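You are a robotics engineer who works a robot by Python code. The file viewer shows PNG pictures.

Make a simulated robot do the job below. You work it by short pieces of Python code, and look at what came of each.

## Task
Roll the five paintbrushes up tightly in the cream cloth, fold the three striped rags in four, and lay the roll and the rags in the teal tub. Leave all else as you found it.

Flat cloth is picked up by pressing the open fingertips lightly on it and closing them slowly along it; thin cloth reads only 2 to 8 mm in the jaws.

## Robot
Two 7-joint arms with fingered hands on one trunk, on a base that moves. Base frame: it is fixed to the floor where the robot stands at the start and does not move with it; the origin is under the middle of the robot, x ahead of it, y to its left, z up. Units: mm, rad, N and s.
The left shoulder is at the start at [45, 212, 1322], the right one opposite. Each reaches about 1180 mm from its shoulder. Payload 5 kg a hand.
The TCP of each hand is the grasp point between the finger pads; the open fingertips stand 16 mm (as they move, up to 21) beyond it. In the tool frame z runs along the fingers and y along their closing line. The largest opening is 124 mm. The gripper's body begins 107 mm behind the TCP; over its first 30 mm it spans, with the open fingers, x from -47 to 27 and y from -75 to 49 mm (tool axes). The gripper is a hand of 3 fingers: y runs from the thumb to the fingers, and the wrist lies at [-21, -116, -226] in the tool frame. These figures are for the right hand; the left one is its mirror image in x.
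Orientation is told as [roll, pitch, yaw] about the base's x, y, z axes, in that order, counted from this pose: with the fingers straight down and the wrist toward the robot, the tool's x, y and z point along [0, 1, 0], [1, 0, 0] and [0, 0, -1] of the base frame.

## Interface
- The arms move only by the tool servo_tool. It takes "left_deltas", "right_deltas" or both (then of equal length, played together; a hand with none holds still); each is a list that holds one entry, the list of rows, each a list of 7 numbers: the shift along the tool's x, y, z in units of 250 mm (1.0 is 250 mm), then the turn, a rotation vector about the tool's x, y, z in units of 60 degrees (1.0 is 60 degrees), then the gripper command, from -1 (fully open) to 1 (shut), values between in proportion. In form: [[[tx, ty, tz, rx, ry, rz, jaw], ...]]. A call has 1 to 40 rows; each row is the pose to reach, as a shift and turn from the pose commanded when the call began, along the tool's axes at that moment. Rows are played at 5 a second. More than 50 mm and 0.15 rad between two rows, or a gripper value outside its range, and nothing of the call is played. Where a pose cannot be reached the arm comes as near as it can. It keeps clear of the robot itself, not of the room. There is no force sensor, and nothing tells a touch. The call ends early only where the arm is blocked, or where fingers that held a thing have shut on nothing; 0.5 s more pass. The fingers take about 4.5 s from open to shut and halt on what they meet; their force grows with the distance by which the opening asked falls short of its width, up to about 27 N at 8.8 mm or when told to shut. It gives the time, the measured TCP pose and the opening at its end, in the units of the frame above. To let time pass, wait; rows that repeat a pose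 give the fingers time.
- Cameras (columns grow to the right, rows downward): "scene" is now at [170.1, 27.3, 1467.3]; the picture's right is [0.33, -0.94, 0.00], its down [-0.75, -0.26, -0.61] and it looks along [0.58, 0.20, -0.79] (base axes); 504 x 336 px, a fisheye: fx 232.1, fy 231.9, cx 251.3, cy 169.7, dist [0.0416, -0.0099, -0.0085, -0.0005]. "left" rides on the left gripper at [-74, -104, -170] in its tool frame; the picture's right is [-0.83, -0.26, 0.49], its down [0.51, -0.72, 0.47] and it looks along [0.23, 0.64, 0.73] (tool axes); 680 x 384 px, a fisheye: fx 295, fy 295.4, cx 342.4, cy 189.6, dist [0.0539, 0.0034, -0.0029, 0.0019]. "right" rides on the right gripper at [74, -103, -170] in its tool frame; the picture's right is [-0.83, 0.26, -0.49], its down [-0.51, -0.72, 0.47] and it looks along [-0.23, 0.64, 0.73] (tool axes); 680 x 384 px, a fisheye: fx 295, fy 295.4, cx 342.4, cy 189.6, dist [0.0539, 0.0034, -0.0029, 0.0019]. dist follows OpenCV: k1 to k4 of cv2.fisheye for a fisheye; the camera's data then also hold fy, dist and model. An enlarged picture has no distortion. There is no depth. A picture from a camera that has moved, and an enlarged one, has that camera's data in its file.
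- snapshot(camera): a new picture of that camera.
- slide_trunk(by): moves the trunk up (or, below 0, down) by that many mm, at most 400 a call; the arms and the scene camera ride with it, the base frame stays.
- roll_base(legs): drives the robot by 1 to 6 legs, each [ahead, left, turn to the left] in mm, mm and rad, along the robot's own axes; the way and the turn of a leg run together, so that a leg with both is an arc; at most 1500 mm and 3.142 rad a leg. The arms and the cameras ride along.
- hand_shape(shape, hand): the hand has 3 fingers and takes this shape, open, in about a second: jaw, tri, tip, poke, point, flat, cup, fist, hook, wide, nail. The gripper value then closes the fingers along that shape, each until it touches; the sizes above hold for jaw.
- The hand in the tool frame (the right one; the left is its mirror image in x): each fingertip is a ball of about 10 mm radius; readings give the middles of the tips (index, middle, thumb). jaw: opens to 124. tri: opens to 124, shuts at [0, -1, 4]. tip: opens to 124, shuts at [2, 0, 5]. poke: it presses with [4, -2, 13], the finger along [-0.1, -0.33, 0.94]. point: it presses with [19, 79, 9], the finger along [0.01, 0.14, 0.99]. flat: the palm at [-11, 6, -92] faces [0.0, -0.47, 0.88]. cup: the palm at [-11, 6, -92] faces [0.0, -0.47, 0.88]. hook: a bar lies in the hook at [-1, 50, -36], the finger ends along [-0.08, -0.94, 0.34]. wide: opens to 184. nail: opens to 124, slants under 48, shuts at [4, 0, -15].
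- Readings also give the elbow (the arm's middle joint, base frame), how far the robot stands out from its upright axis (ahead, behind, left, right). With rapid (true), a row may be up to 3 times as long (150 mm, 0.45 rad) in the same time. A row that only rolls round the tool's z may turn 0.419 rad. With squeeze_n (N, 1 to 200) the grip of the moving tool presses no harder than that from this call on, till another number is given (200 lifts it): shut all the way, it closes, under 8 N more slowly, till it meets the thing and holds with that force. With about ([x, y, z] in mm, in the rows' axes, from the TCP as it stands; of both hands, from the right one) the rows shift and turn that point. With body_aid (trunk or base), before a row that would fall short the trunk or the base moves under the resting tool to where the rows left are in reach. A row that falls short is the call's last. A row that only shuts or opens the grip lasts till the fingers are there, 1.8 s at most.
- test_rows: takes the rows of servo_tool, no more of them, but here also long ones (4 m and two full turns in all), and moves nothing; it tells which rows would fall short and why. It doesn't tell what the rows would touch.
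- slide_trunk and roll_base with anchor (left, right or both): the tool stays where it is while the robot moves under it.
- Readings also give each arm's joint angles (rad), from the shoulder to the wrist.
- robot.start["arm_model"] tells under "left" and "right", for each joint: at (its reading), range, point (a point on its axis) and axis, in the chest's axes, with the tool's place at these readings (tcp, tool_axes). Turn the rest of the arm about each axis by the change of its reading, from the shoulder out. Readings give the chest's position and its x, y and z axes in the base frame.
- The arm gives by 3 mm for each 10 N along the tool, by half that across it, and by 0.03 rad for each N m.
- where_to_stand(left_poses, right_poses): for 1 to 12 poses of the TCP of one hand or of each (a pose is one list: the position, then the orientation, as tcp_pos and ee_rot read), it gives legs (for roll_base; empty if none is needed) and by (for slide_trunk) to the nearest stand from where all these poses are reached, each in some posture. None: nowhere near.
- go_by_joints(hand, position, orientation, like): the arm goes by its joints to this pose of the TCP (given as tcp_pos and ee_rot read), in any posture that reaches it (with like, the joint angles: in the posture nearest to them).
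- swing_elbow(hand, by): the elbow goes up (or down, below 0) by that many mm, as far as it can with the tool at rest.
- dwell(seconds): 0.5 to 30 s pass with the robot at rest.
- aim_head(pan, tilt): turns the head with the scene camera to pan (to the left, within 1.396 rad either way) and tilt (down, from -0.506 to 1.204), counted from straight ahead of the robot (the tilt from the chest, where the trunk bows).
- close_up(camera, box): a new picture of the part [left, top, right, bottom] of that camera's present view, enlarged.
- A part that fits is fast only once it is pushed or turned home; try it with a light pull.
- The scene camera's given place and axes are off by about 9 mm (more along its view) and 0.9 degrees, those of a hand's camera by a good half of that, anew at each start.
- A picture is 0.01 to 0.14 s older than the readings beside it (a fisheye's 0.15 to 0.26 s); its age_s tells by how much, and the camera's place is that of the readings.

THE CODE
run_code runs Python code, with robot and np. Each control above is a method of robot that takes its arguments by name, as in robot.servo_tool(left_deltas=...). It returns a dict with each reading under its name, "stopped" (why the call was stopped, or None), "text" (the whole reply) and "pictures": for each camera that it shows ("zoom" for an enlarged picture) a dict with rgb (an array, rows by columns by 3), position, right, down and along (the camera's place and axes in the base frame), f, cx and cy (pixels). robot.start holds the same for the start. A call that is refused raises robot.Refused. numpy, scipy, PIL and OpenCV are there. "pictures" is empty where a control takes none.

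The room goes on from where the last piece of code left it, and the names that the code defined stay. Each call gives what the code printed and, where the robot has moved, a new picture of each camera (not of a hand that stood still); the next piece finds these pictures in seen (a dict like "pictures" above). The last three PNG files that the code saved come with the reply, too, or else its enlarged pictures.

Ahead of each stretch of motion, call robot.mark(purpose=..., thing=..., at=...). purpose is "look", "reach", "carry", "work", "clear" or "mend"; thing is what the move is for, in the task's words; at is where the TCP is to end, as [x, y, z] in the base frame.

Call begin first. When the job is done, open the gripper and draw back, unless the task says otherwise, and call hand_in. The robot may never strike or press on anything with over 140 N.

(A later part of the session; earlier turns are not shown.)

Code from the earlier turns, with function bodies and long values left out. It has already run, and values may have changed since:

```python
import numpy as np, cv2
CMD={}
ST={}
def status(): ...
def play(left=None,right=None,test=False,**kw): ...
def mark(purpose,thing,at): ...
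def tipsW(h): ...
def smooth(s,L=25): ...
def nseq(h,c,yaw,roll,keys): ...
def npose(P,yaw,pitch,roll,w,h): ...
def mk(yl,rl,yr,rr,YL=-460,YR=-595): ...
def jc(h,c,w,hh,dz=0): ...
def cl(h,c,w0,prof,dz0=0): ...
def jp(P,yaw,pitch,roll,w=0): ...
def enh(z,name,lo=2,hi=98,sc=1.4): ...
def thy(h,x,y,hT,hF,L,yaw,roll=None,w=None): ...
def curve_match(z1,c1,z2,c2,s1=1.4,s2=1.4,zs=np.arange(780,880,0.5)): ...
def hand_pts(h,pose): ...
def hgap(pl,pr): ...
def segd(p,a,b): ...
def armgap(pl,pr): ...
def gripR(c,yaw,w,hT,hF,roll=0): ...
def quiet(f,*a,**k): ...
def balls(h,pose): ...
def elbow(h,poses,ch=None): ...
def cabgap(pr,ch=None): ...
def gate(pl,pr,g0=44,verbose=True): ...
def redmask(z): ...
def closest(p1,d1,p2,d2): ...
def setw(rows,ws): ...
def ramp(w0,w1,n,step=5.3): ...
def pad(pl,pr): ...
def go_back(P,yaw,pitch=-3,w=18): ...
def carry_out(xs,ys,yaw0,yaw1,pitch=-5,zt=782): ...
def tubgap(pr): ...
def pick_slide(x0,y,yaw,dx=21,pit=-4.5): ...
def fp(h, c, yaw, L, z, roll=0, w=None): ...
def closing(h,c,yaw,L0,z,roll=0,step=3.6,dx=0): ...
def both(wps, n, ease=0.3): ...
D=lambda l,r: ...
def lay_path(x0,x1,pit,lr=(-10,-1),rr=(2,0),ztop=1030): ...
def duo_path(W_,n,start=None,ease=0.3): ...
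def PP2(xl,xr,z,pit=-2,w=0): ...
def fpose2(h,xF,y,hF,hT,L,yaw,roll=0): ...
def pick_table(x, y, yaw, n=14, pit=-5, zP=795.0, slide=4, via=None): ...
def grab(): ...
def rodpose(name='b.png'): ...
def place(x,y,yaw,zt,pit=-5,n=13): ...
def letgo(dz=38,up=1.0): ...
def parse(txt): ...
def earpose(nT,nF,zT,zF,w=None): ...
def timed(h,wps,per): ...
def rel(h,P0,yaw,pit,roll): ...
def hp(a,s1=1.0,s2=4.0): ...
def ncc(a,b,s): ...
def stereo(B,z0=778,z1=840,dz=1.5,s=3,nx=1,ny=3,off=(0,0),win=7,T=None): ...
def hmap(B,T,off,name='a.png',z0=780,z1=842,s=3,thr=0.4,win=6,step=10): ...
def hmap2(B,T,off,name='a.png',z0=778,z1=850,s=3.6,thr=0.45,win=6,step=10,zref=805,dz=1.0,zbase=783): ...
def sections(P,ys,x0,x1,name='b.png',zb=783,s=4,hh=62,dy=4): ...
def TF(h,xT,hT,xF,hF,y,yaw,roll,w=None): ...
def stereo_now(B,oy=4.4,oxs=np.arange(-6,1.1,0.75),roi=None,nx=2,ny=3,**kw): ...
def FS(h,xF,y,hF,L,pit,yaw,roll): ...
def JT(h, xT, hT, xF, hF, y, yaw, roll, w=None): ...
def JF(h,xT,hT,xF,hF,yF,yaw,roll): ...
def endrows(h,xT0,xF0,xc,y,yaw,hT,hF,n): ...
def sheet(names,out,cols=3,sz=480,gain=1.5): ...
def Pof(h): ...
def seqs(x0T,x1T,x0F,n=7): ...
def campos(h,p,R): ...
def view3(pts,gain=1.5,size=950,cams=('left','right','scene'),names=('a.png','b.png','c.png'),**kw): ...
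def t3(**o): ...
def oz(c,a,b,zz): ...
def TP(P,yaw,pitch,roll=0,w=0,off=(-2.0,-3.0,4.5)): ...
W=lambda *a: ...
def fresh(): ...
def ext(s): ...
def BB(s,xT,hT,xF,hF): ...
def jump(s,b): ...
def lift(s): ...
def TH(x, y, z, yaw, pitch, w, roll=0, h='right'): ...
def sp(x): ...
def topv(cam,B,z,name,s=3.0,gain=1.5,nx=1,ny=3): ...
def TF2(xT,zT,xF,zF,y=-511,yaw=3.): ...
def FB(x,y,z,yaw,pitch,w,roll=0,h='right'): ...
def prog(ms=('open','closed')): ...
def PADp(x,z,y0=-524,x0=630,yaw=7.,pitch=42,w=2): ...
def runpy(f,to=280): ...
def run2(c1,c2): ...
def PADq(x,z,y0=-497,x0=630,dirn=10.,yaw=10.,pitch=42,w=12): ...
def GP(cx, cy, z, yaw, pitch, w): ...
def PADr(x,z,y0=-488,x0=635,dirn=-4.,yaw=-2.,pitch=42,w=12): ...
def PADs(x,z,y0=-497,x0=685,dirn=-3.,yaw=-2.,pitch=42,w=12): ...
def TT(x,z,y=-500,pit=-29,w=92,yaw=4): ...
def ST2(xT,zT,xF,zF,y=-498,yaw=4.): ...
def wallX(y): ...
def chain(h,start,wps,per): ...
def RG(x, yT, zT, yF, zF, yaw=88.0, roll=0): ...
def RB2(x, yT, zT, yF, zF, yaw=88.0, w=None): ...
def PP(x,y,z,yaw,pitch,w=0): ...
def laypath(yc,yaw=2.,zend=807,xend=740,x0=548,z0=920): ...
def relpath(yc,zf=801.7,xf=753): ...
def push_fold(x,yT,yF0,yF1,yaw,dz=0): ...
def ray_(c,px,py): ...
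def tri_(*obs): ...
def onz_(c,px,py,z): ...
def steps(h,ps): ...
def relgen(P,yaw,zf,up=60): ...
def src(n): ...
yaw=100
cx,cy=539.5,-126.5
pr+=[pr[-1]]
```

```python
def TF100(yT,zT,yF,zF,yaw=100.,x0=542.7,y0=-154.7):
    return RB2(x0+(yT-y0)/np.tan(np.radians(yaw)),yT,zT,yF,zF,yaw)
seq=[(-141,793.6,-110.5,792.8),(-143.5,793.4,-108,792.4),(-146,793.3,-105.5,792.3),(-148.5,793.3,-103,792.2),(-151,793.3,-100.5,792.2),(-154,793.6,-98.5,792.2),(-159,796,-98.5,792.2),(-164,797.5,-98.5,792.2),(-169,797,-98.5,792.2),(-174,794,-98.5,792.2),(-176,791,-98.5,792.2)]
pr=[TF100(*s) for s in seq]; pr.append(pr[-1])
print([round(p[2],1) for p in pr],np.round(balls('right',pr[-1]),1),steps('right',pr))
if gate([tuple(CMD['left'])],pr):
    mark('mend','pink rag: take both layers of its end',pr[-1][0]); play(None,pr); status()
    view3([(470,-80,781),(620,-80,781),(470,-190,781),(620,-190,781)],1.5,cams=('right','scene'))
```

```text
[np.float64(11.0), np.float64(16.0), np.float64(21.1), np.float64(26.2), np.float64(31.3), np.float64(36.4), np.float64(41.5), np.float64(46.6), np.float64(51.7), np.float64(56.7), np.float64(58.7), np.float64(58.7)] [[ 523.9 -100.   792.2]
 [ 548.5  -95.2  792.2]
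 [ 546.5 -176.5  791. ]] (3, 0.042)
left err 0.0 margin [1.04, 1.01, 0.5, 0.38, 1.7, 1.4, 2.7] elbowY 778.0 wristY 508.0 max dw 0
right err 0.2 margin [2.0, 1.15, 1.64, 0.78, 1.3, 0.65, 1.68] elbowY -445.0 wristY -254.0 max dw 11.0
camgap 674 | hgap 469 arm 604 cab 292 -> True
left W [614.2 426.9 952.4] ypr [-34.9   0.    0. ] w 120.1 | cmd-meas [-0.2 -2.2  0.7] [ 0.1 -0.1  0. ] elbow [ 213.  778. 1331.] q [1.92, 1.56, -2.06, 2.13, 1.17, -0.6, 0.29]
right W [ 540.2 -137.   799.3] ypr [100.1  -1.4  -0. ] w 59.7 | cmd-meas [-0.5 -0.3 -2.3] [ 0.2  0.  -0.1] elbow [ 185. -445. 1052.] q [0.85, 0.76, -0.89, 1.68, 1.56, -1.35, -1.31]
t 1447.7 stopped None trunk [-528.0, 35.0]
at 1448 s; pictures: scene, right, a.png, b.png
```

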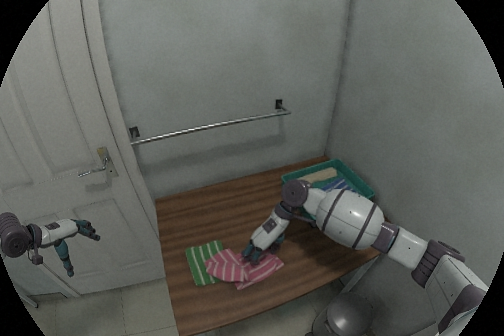

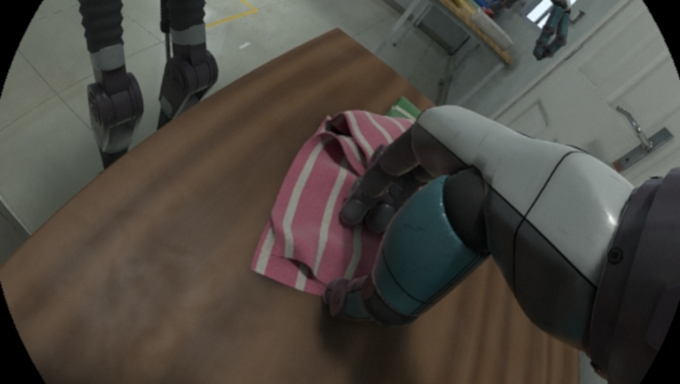

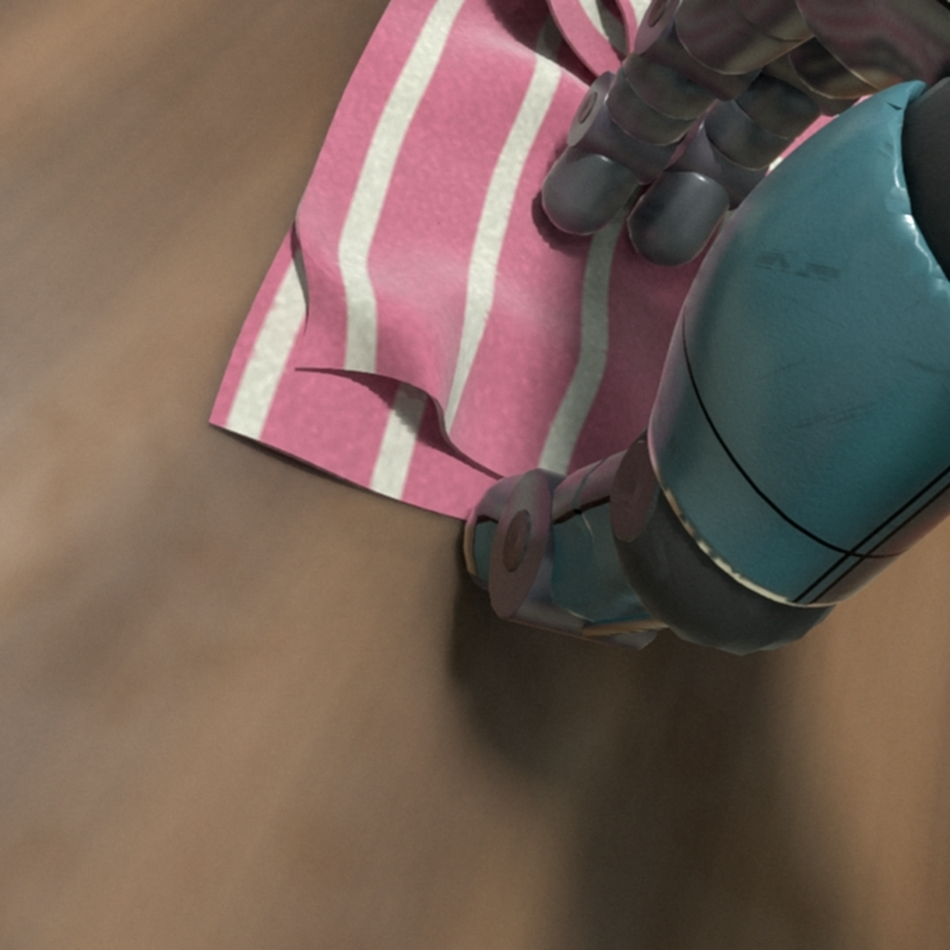

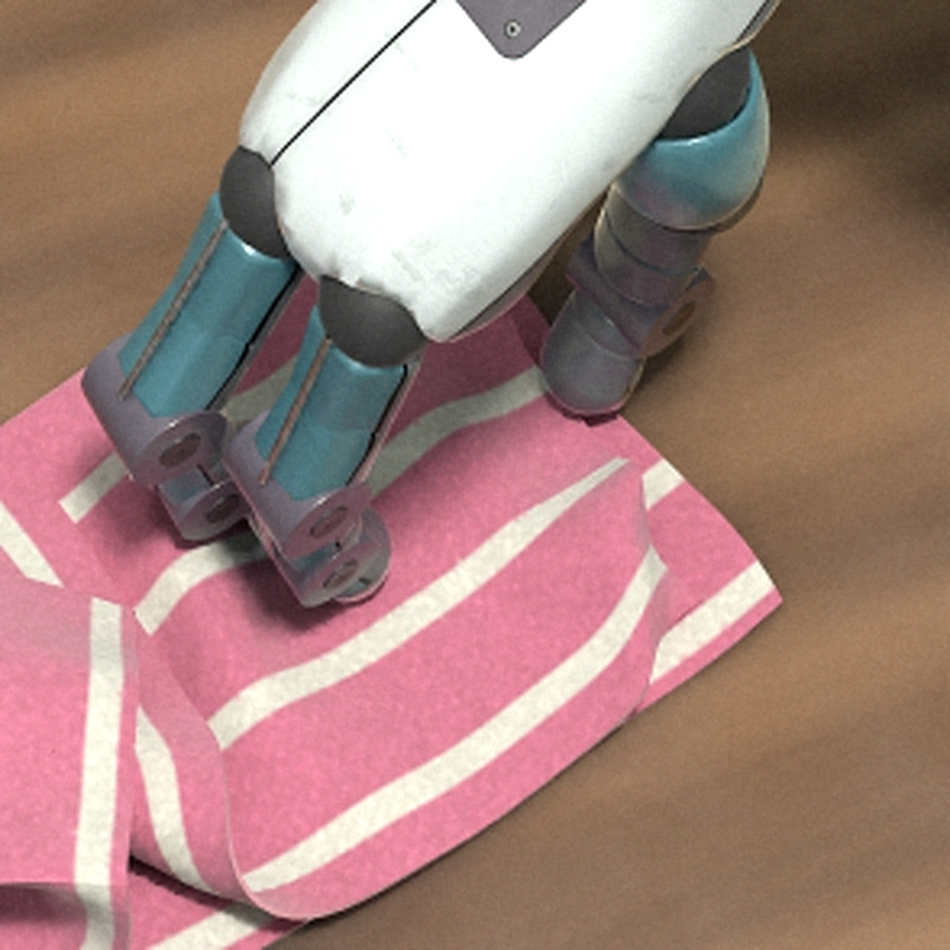

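```python
seq=[(-175,789.3,-98.5,793.0)]+[(y,789.3,-98.5,793.0) for y in np.linspace(-171,-146,7)]
pr=[TF100(*s) for s in seq]; pr.append(pr[-1])
mark('reach','pink rag: its square end',pr[-1][0]); play(None,pr); status()
view3([(470,-80,781),(620,-80,781),(470,-190,781),(620,-190,781)],1.5,cams=('right','scene'))
```

```text
left W [614.2 427.1 952.9] ypr [-34.9  -0.1   0. ] w 120.1 | cmd-meas [-0.2 -2.4  0.2] [0.2 0.  0. ] elbow [ 213.  778. 1331.] q [1.92, 1.56, -2.06, 2.13, 1.17, -0.6, 0.29]
right W [ 537.3 -121.   797.4] ypr [99.9 -5.2  0.1] w 24.6 | cmd-meas [-0.2 -1.7 -1.4] [ 0.3 -0.   0.1] elbow [ 182. -438. 1044.] q [0.83, 0.74, -0.87, 1.67, 1.61, -1.33, -1.34]
t 1450.5 stopped None trunk [-528.0, 35.0]
at 1451 s; pictures: scene, right, a.png, b.png
```

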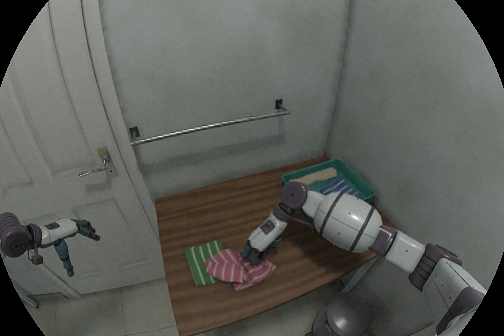

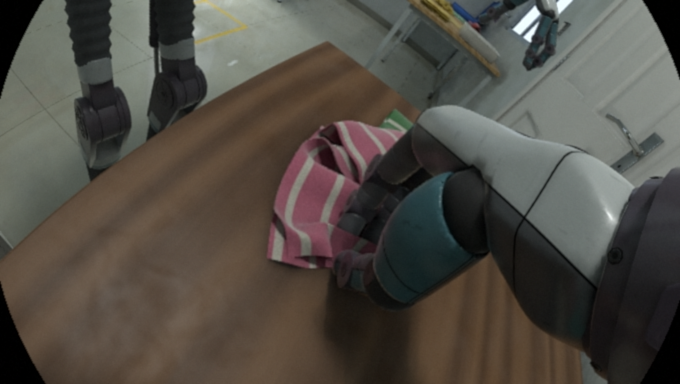

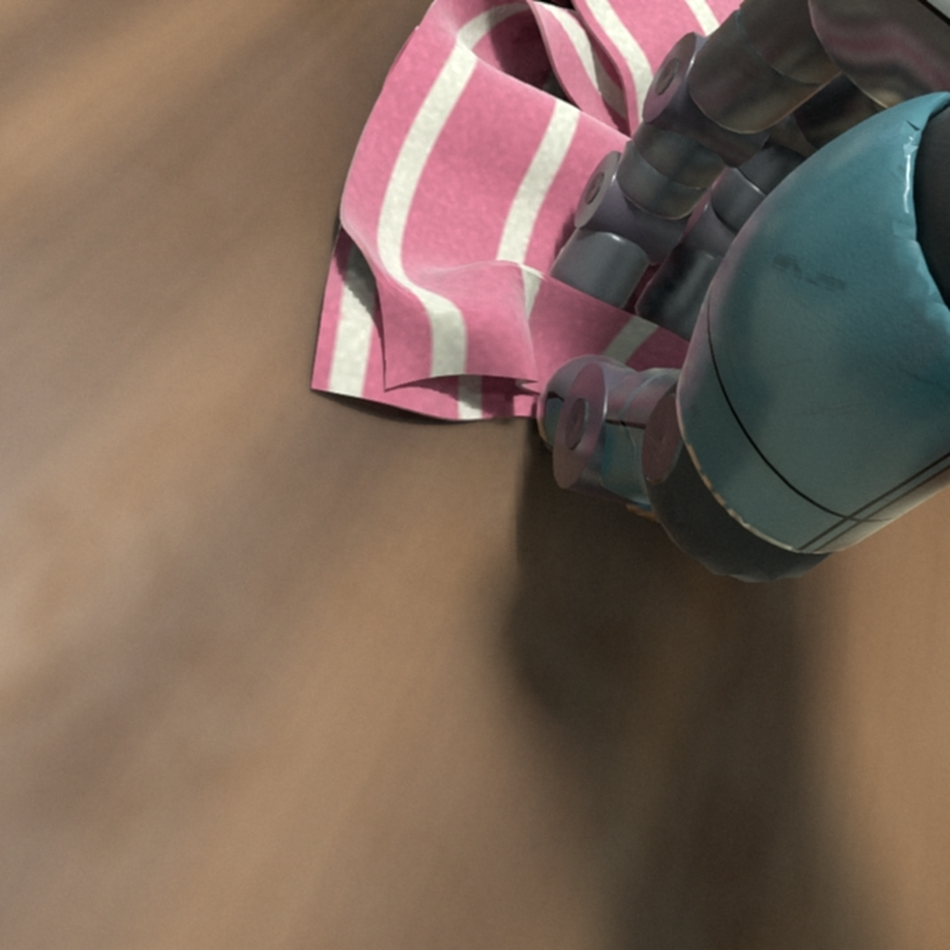

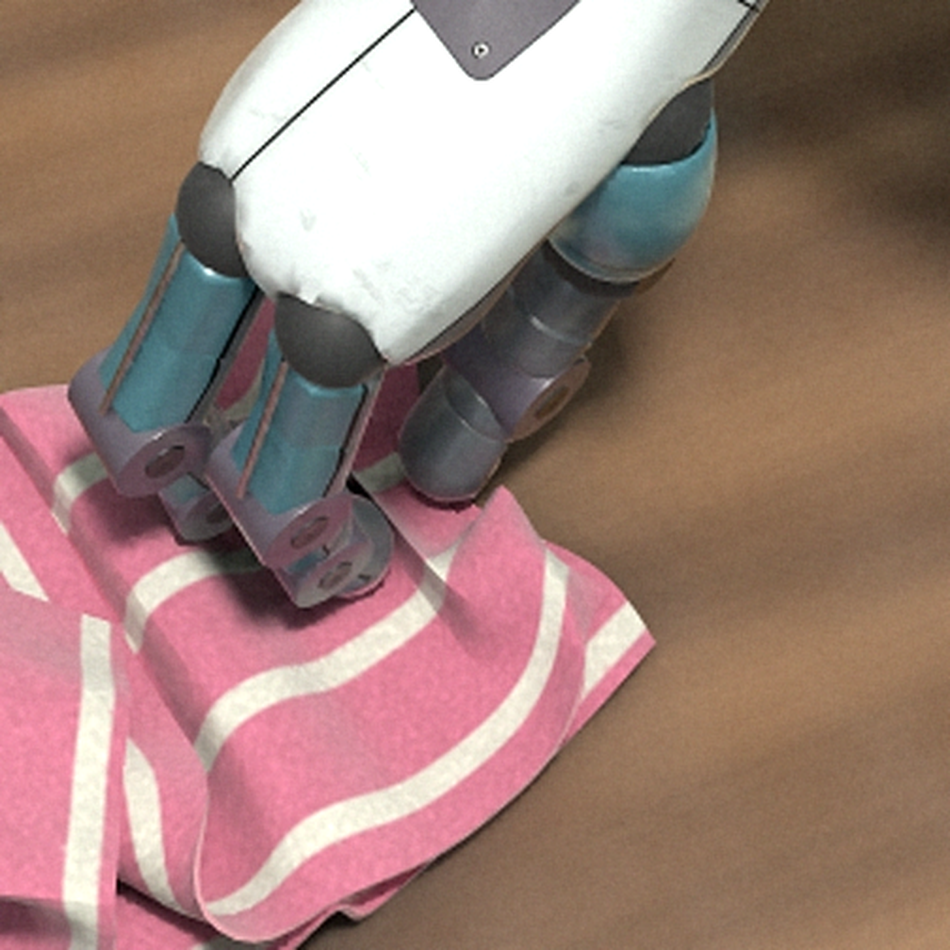

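```python
print('L1 corner',tri_(('right',312,388),('scene',655,640)))
print('L2 corner',tri_(('right',385,388),('scene',585,628)))
print('L1 edge',onz_('right',535,416,783),'L2 edge',onz_('right',535,394,786)); print(tipsW('right').round(1))
topv('scene',(440,660,-200,20),783,'a.png',s=4.2,gain=1.3)
view3([(450,-20,781),(620,-20,781),(450,-170,781),(620,-170,781)],1.5,cams=('left',),names=('b.png',))
view3([(470,-110,781),(550,-110,781),(470,-165,781),(550,-165,781)],1.5,cams=('right',),names=('c.png',))
```

```text
L1 corner (array([ 487.7, -155.5,  784.2]), [0.8, 0.8])
L2 corner (array([ 498.7, -144.2,  779.1]), [2.1, 2.1])
L1 edge [ 530.3 -130.1  783. ] L2 edge [ 527.4 -127.7  786. ]
[[ 526.9 -103.9  795.2]
 [ 548.   -95.1  795.6]
 [ 537.8 -132.9  794.8]]
at 1451 s; pictures: a.png, b.png, c.png
```

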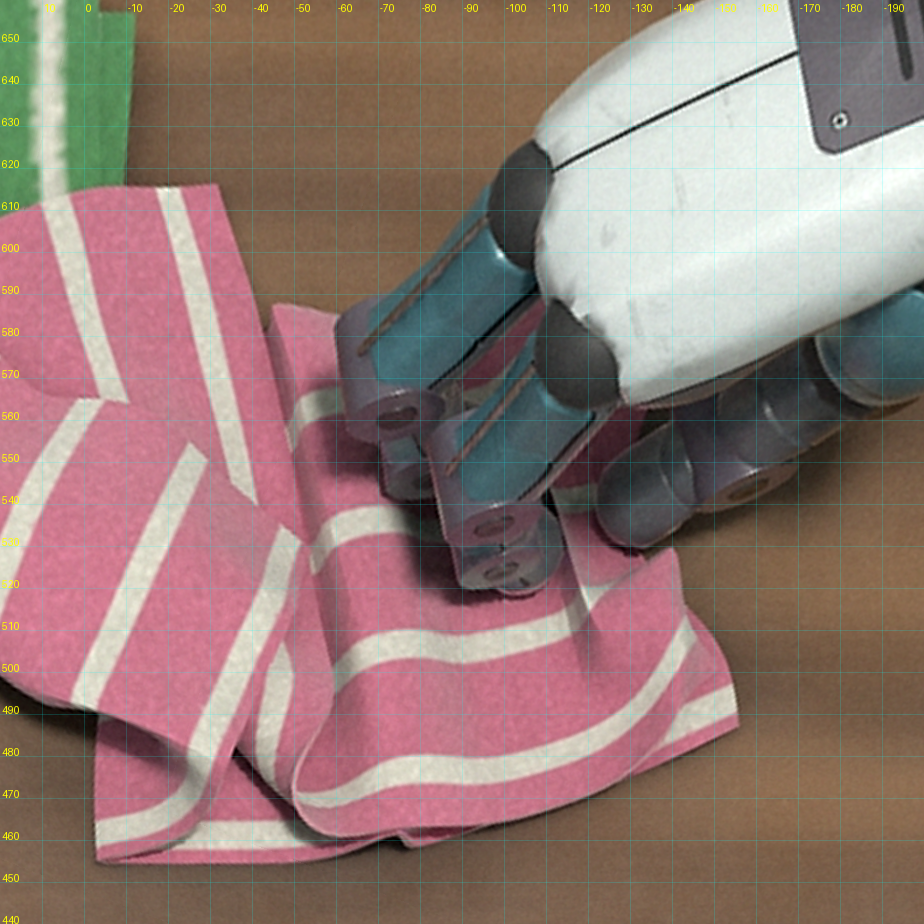

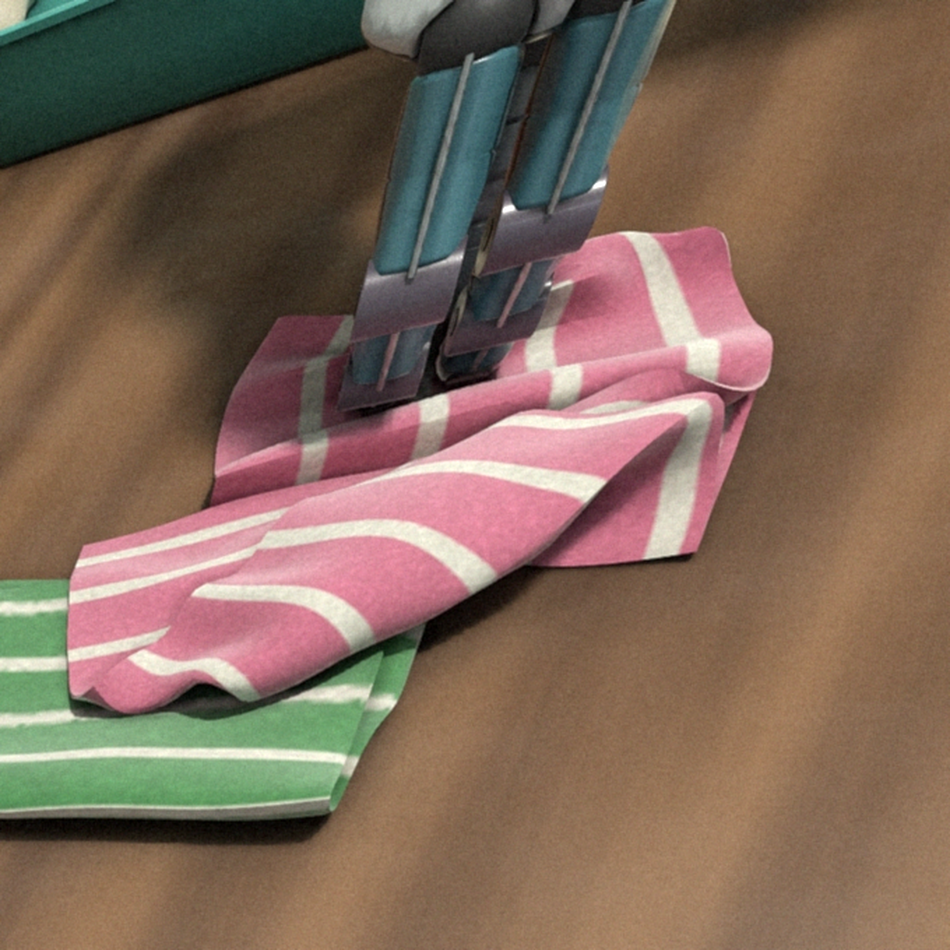

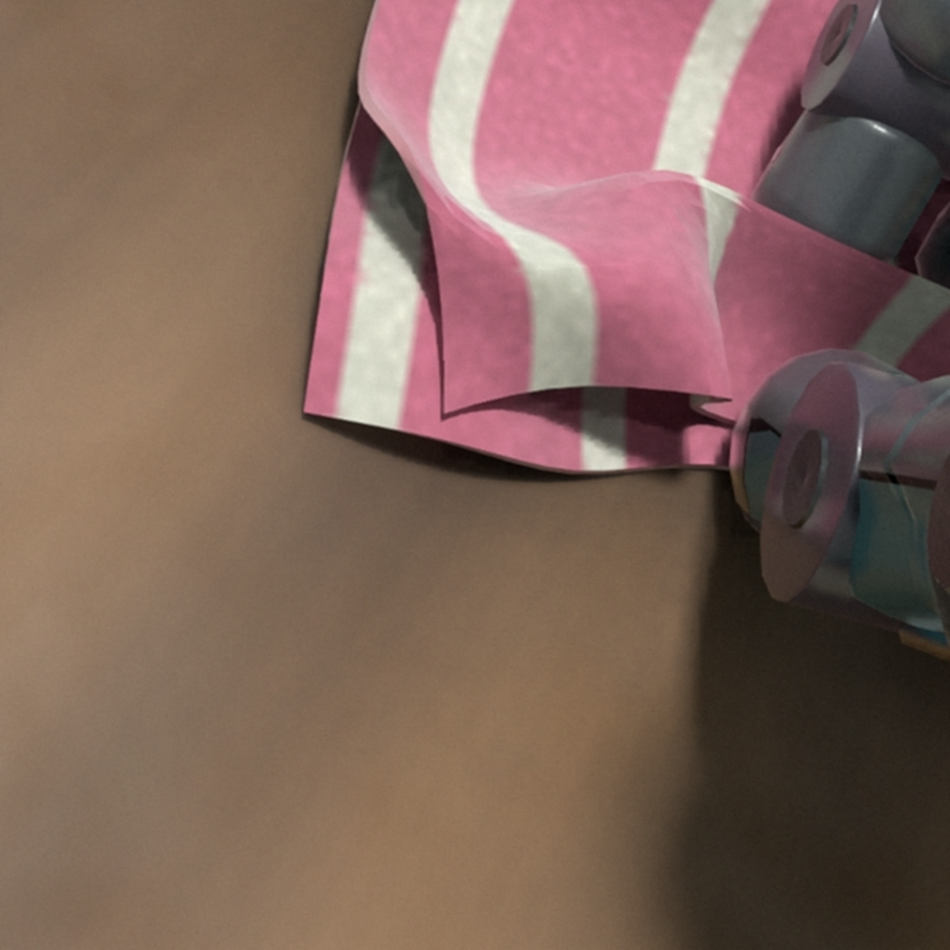

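```python
seq=[(-146,790.3,-98.5,797),(-148,791.0,-98.5,801)]+[(y,791.2,-98.5,802) for y in np.linspace(-153,-178,6)]
pr=[TF100(*s) for s in seq]; pr.append(pr[-1]); print(steps('right',pr))
mark('mend','pink rag: draw its end flat',pr[-1][0]); play(None,pr); status(); print(tipsW('right').round(1))
view3([(470,-60,781),(620,-60,781),(470,-190,781),(620,-190,781)],1.5)
```

```text
(3, 0.06)
left W [614.  427.2 952.5] ypr [-34.9  -0.1   0. ] w 120.1 | cmd-meas [ 0.  -2.5  0.6] [0.2 0.  0. ] elbow [ 213.  778. 1331.] q [1.92, 1.56, -2.06, 2.13, 1.17, -0.6, 0.29]
right W [ 540.5 -137.2  804.6] ypr [99.9 -7.8  0.3] w 65.5 | cmd-meas [-0.6 -1.7 -2.6] [ 0.5 -0.2  0. ] elbow [ 178. -443. 1047.] q [0.82, 0.75, -0.84, 1.63, 1.67, -1.36, -1.39]
t 1453.0 stopped None trunk [-528.0, 35.0]
[[ 524.6  -98.9  805.4]
 [ 549.7  -93.9  804.7]
 [ 548.7 -184.3  795.7]]
at 1453 s; pictures: scene, right, a.png, b.png, c.png
```

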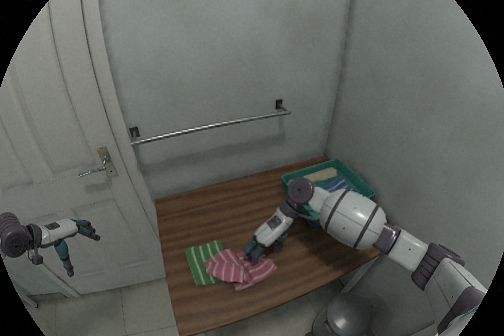

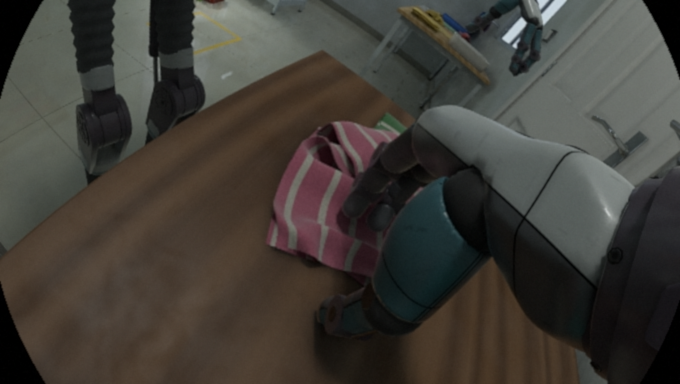

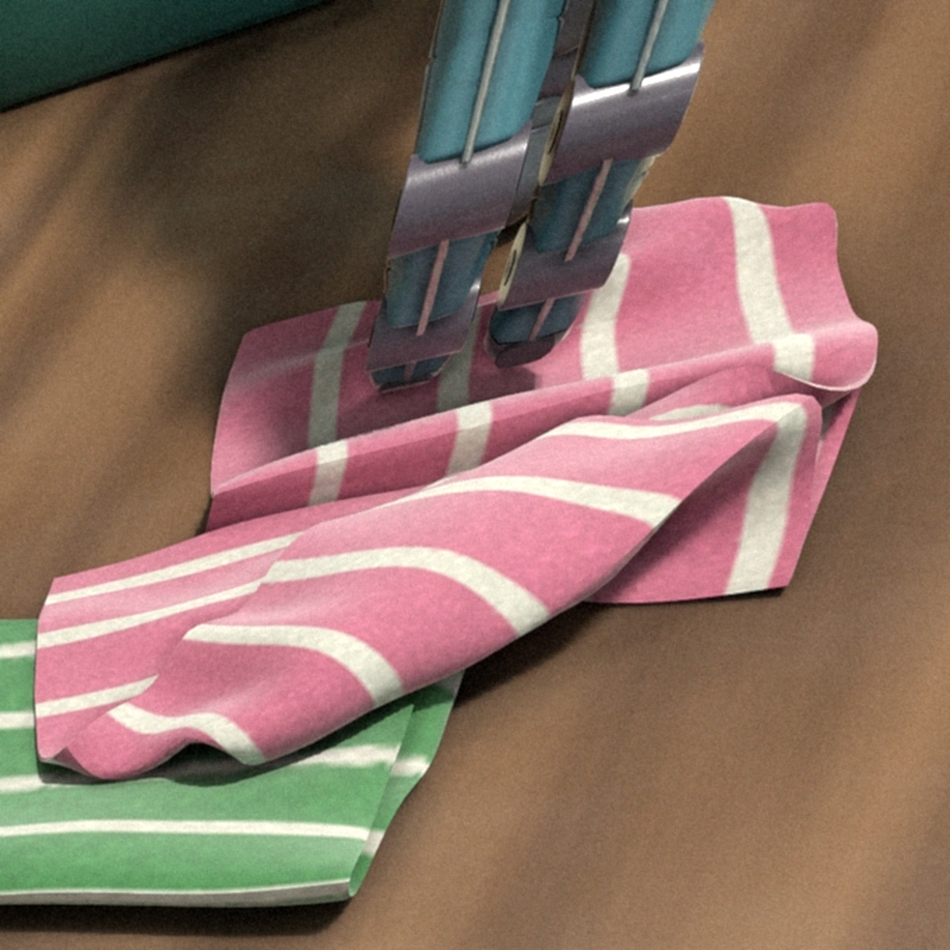

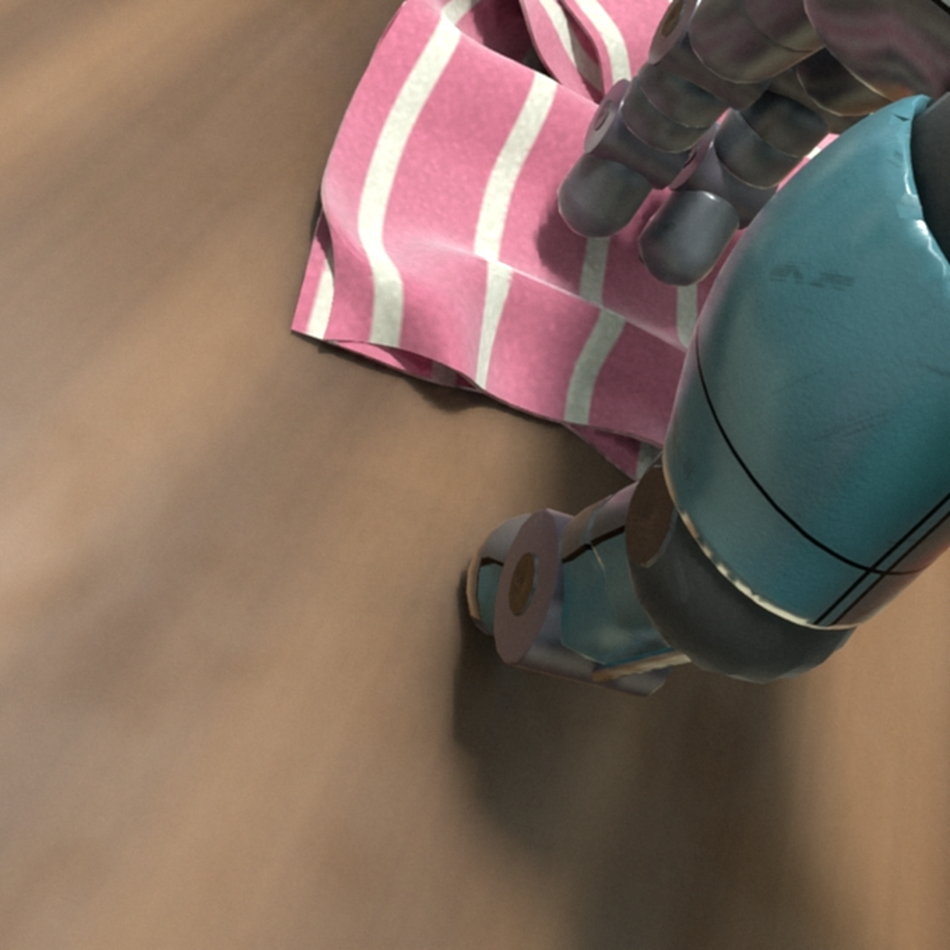

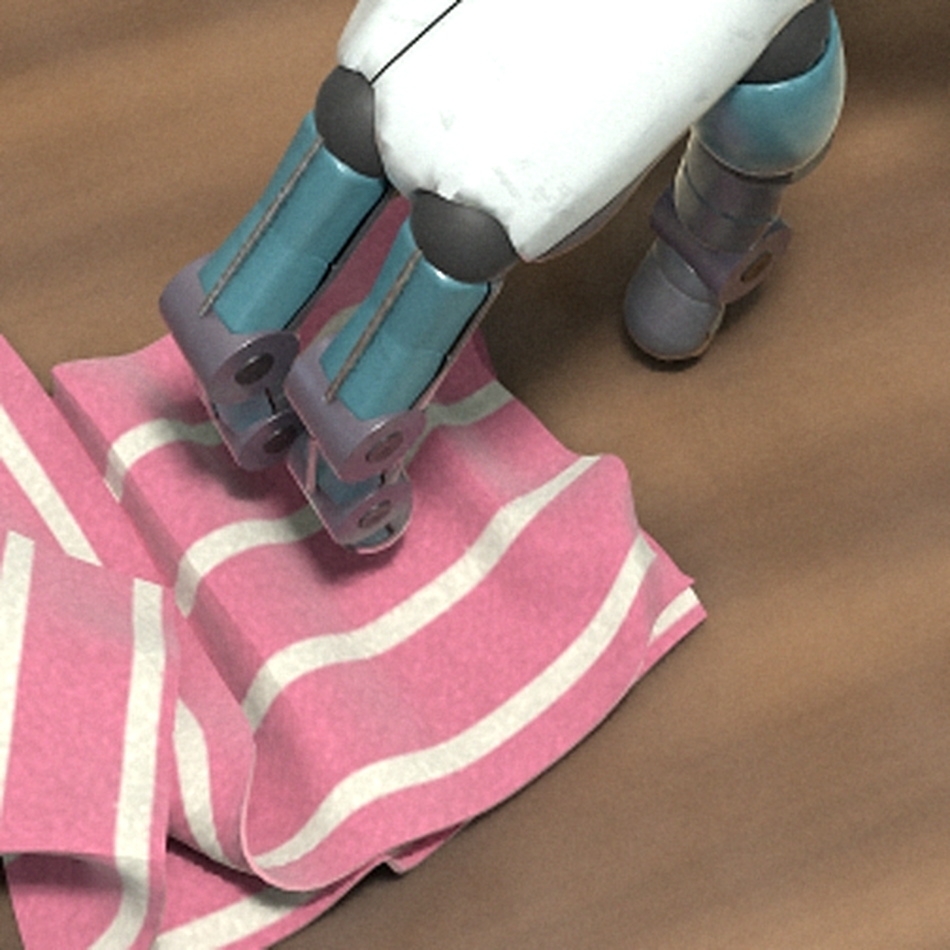

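```python
seq=[(-174,796,-94,803),(-168,797,-88,801),(-162,797,-85,797),(-158,796,-84,793),(-157,794.5,-84,790.3)]
pr=[TF100(*s) for s in seq]; pr.append(pr[-1]); print(steps('right',pr),[round(p[2]) for p in pr])
mark('reach','pink rag: its square end',pr[-1][0]); play(None,pr); status(); print(tipsW('right').round(1), balls('right',CMD['right']).round(1))
view3([(470,-60,781),(620,-60,781),(470,-190,781),(620,-190,781)],1.5,cams=('right','scene'))
```

```text
(6, 0.048) [62, 61, 58, 55, 54, 54]
left W [614.1 426.6 952.5] ypr [-34.9   0.    0. ] w 120.1 | cmd-meas [-0.  -2.   0.6] [ 0.1 -0.1  0. ] elbow [ 214.  778. 1331.] q [1.92, 1.56, -2.06, 2.13, 1.17, -0.6, 0.29]
right W [ 537.2 -119.1  800.4] ypr [99.9  2.2  0.1] w 53.5 | cmd-meas [-0.5 -1.2 -2.6] [-0.2 -0.1  0.1] elbow [ 193. -440. 1052.] q [0.87, 0.74, -0.93, 1.73, 1.48, -1.34, -1.23]
t 1454.7 stopped None trunk [-528.0, 35.0]
[[ 523.   -84.7  793.9]
 [ 547.2  -80.2  795.6]
 [ 544.1 -157.   798.1]] [[ 521.4  -85.6  790.3]
 [ 545.9  -80.8  790.3]
 [ 543.2 -157.5  794.5]]
at 1455 s; pictures: scene, right, a.png, b.png
```

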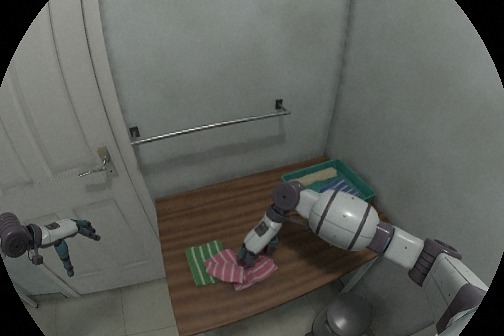

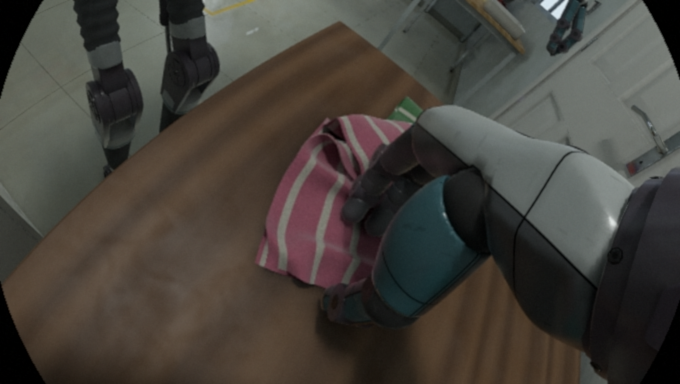

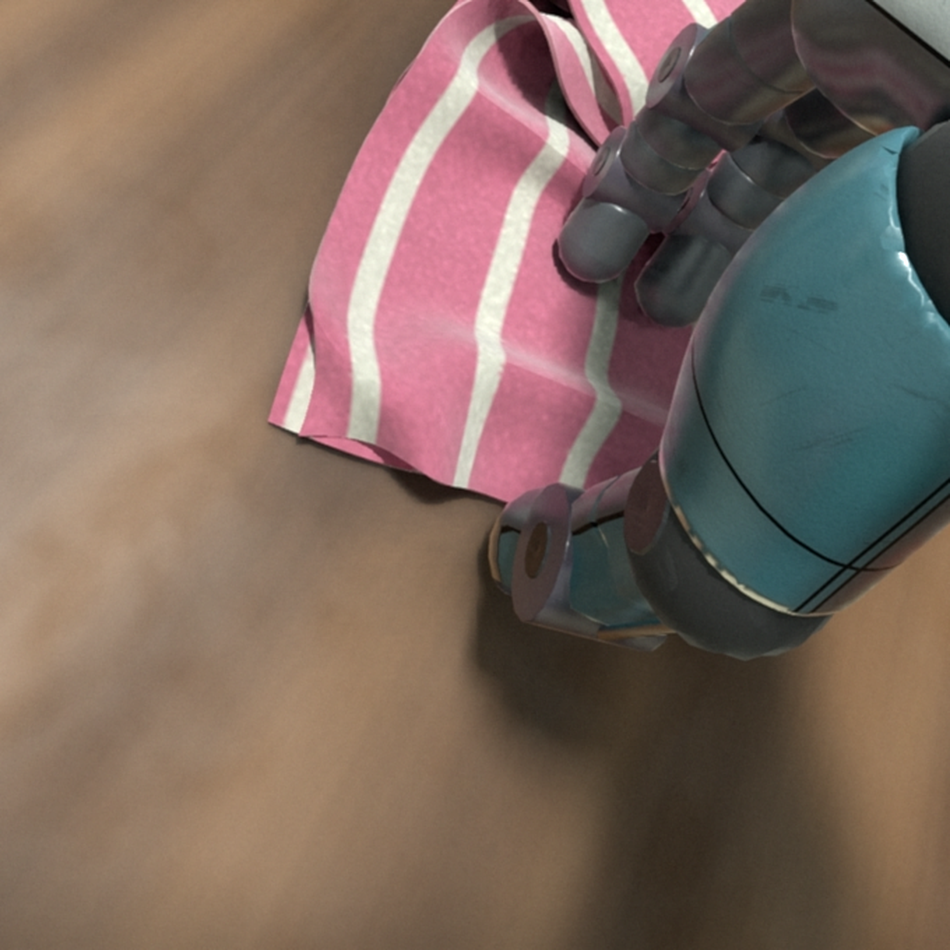

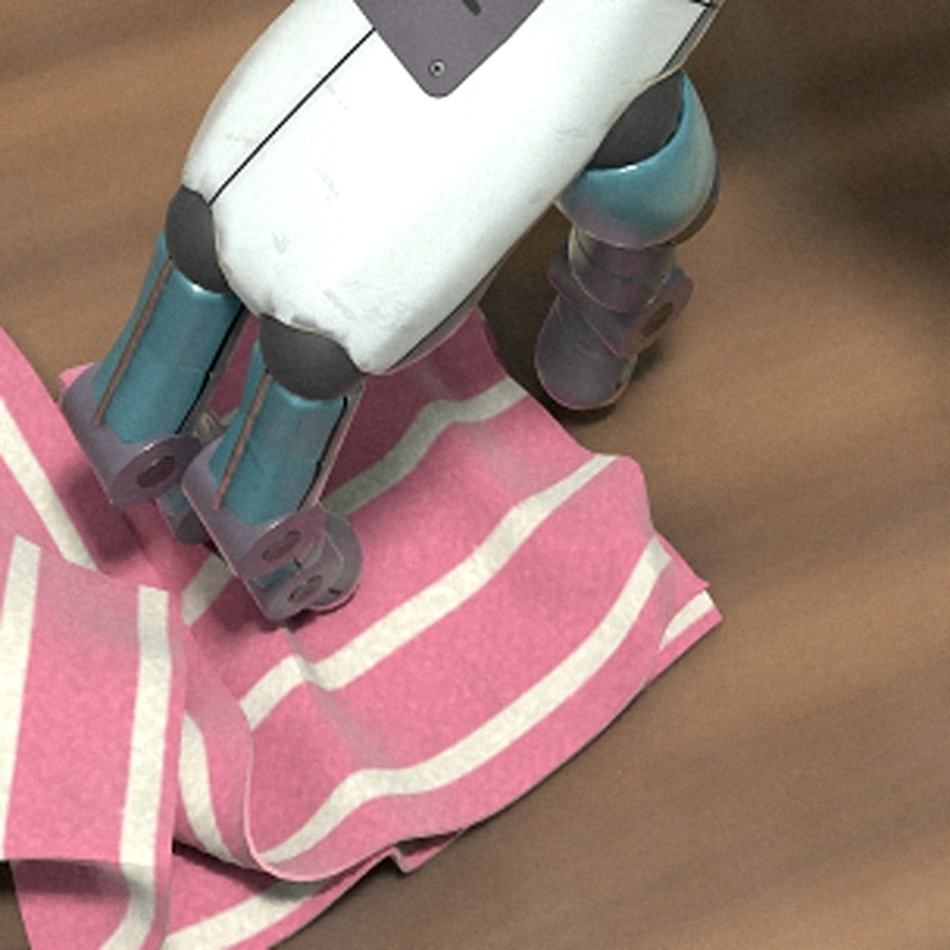

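```python
seq=[(-156,791.2,-84,790.0)]+[(y,790.8,-84,789.8) for y in np.linspace(-151.5,-126,7)]
pr=[TF100(*s) for s in seq]; pr.append(pr[-1])
mark('reach','pink rag: its square end',pr[-1][0]); play(None,pr); status(); print(tipsW('right').round(1), balls('right',CMD['right']).round(1))
view3([(470,-50,781),(620,-50,781),(470,-170,781),(620,-170,781)],1.5)
```

```text
left W [614.1 426.8 952.8] ypr [-34.9  -0.1   0. ] w 120.1 | cmd-meas [-0.1 -2.2  0.3] [0.2 0.  0. ] elbow [ 213.  778. 1331.] q [1.92, 1.56, -2.06, 2.13, 1.17, -0.6, 0.29]
right W [ 534.6 -103.6  797.6] ypr [100.    0.   -0.1] w 18.3 | cmd-meas [-0.7 -1.4 -2.6] [-0.   0.1  0. ] elbow [ 193. -435. 1046.] q [0.85, 0.73, -0.92, 1.72, 1.5, -1.33, -1.24]
t 1457.0 stopped None trunk [-528.0, 35.0]
[[ 524.6  -92.3  795.3]
 [ 546.8  -85.2  794.4]
 [ 535.6 -114.4  797. ]] [[ 521.4  -85.6  789.8]
 [ 545.9  -80.7  789.8]
 [ 537.7 -126.5  790.8]]
at 1457 s; pictures: scene, right, a.png, b.png, c.png
```

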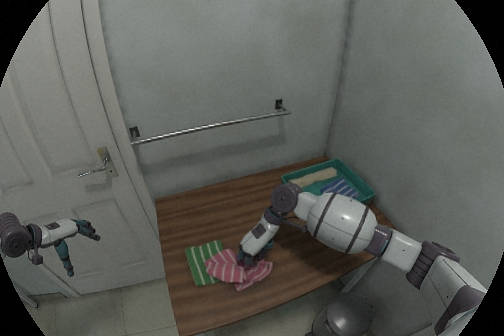

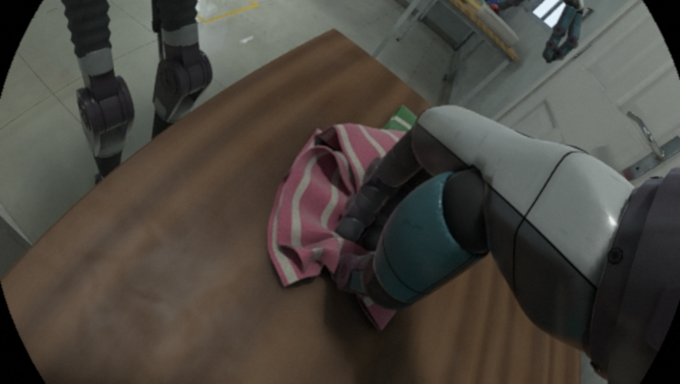

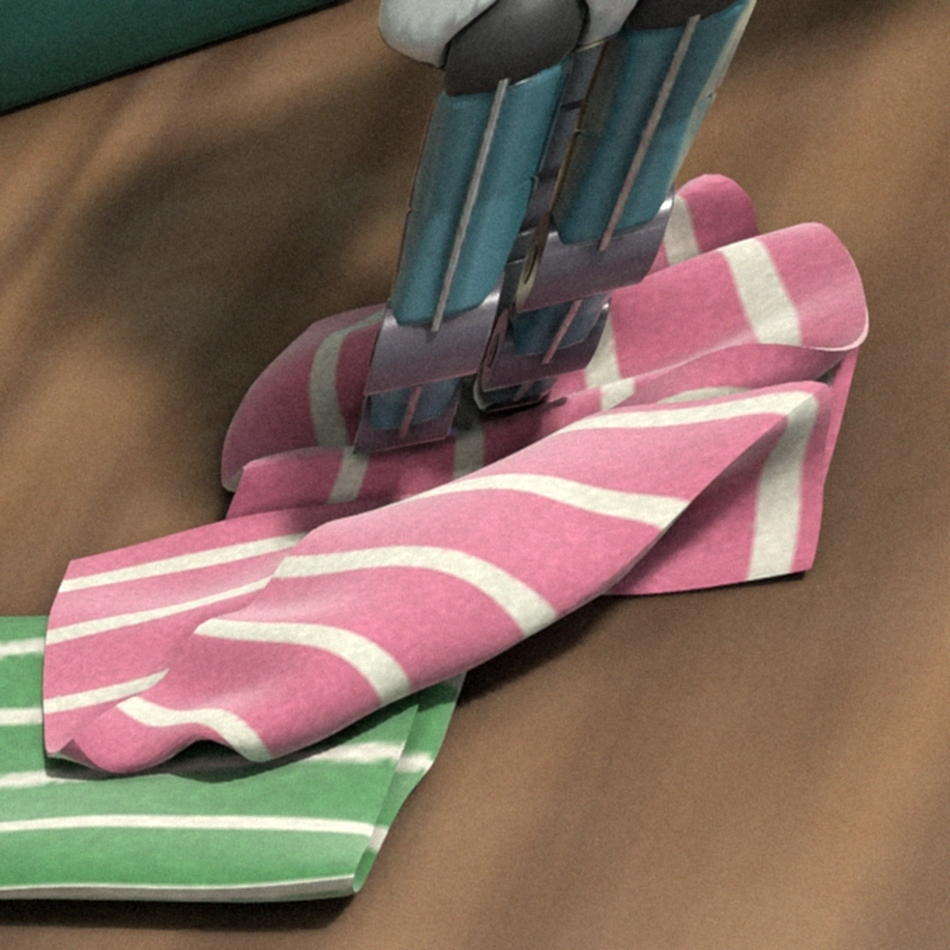

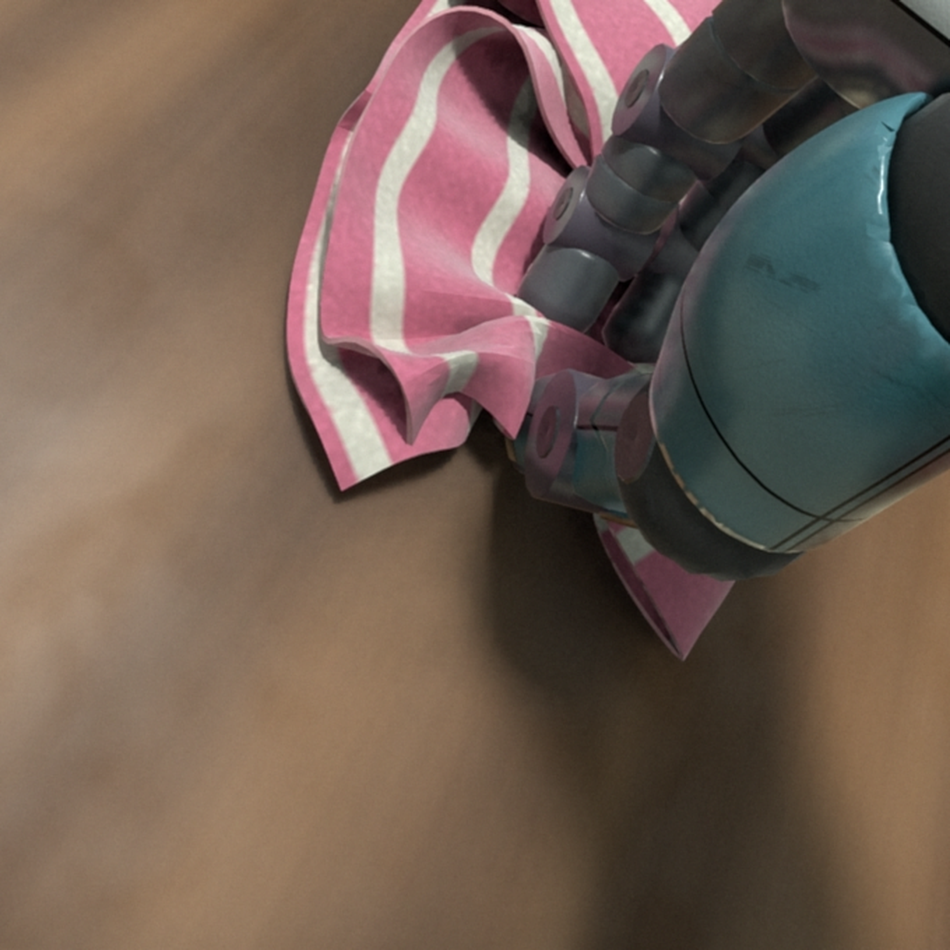

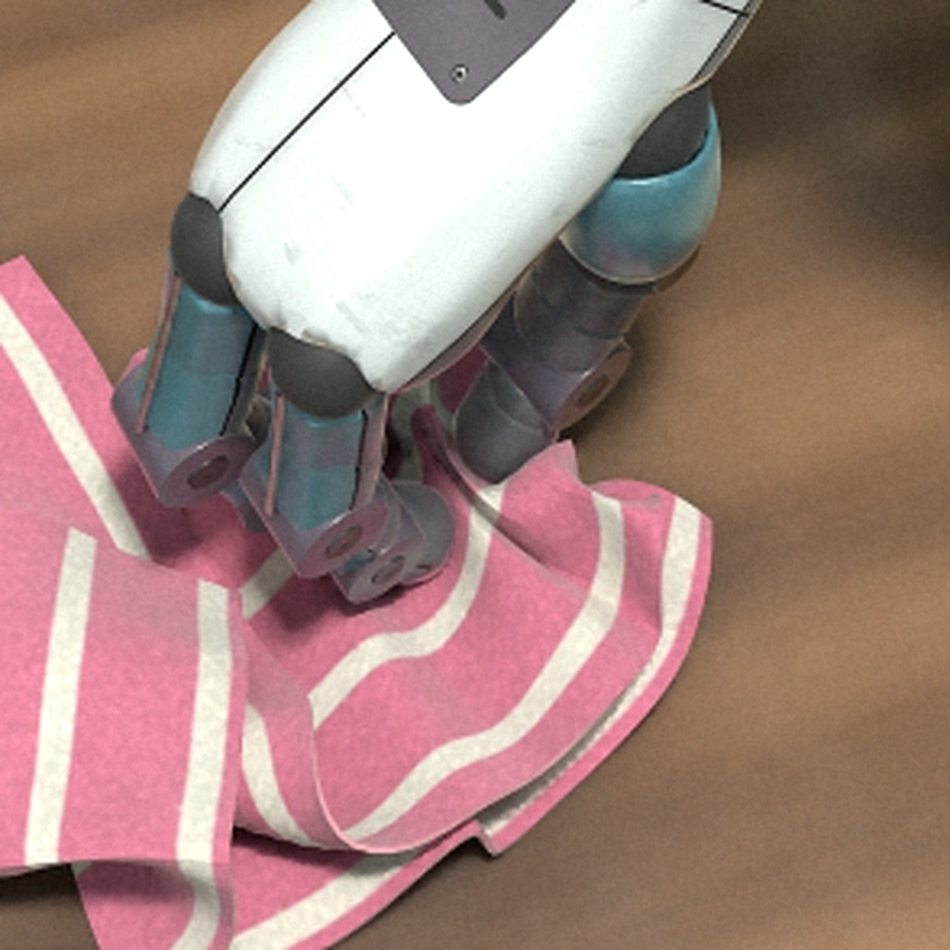

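```python
p0,Rq,w0=CMD['right']; p0=p0.copy()
pr=[(p0+[0,0,0.3],Rq,17),(p0+[0,0,0.8],Rq,12),(p0+[0,0,1.5],Rq,7),(p0+[0,0,2.2],Rq,2),(p0+[0,0,2.6],Rq,0),(p0+[0,0,2.6],Rq,0)]
mark('reach','pink rag: its square end',pr[-1][0]); play(None,pr,squeeze_n=20); status(); print(tipsW('right').round(1))
if ST['right_opening'] if 'right_opening' in ST else True:
    wps=[PP(534,-96,830,100,0),PP(528,-62,920,96,0),PP(520,-55,1010,86,0),PP(515,-95,1075,70,0)]
    pr=timed('right',wps,[3,4,4,4]); print(steps('right',pr))
    if gate([tuple(CMD['left'])],pr):
        mark('carry','pink rag',pr[-1][0]); play(None,pr); status()
        view3([(430,-160,1080),(600,-30,1080),(430,-160,800),(600,-30,800),(430,-30,800),(600,-160,800)],1.4)
```

```text
left W [614.3 426.8 952.8] ypr [-34.9  -0.1   0. ] w 120.1 | cmd-meas [-0.3 -2.1  0.3] [0.2 0.  0. ] elbow [ 213.  778. 1331.] q [1.92, 1.56, -2.06, 2.13, 1.17, -0.6, 0.29]
right W [ 534.2 -104.3  799. ] ypr [100.    0.1  -0.1] w 9.9 | cmd-meas [-0.3 -0.7 -1.4] [0.1 0.1 0. ] elbow [ 192. -436. 1046.] q [0.85, 0.73, -0.92, 1.73, 1.5, -1.33, -1.23]
t 1459.2 stopped None trunk [-528.0, 35.0]
[[ 524.7  -94.6  794. ]
 [ 547.7  -88.8  796.5]
 [ 535.7 -112.8  797.1]]
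(26, 0.073)
left err 0.0 margin [1.04, 1.01, 0.5, 0.38, 1.7, 1.4, 2.7] elbowY 778.0 wristY 508.0 max dw 0
right err 0.3 margin [1.92, 1.13, 1.65, 0.34, 1.34, 0.6, 1.78] elbowY -494.0 wristY -214.0 max dw 0.0
camgap 580 | hgap 381 arm 567 cab 298 -> True
left W [614.1 426.6 952.3] ypr [-34.9   0.    0. ] w 120.1 | cmd-meas [-0.  -2.   0.8] [ 0.1 -0.1  0. ] elbow [ 213.  778. 1331.] q [1.92, 1.56, -2.06, 2.13, 1.17, -0.6, 0.29]
right W [ 514.8  -94.6 1079.9] ypr [70.   0.2  0. ] w 8.7 | cmd-meas [ 0.2 -0.4 -0.5] [ 0.2 -0.1 -0. ] elbow [ 202. -494. 1136.] q [1.04, 0.88, -0.71, 2.18, 1.5, -1.39, -0.34]
t 1462.7 stopped None trunk [-528.0, 35.0]
at 1465 s; pictures: scene, right, a.png, b.png, c.png
```

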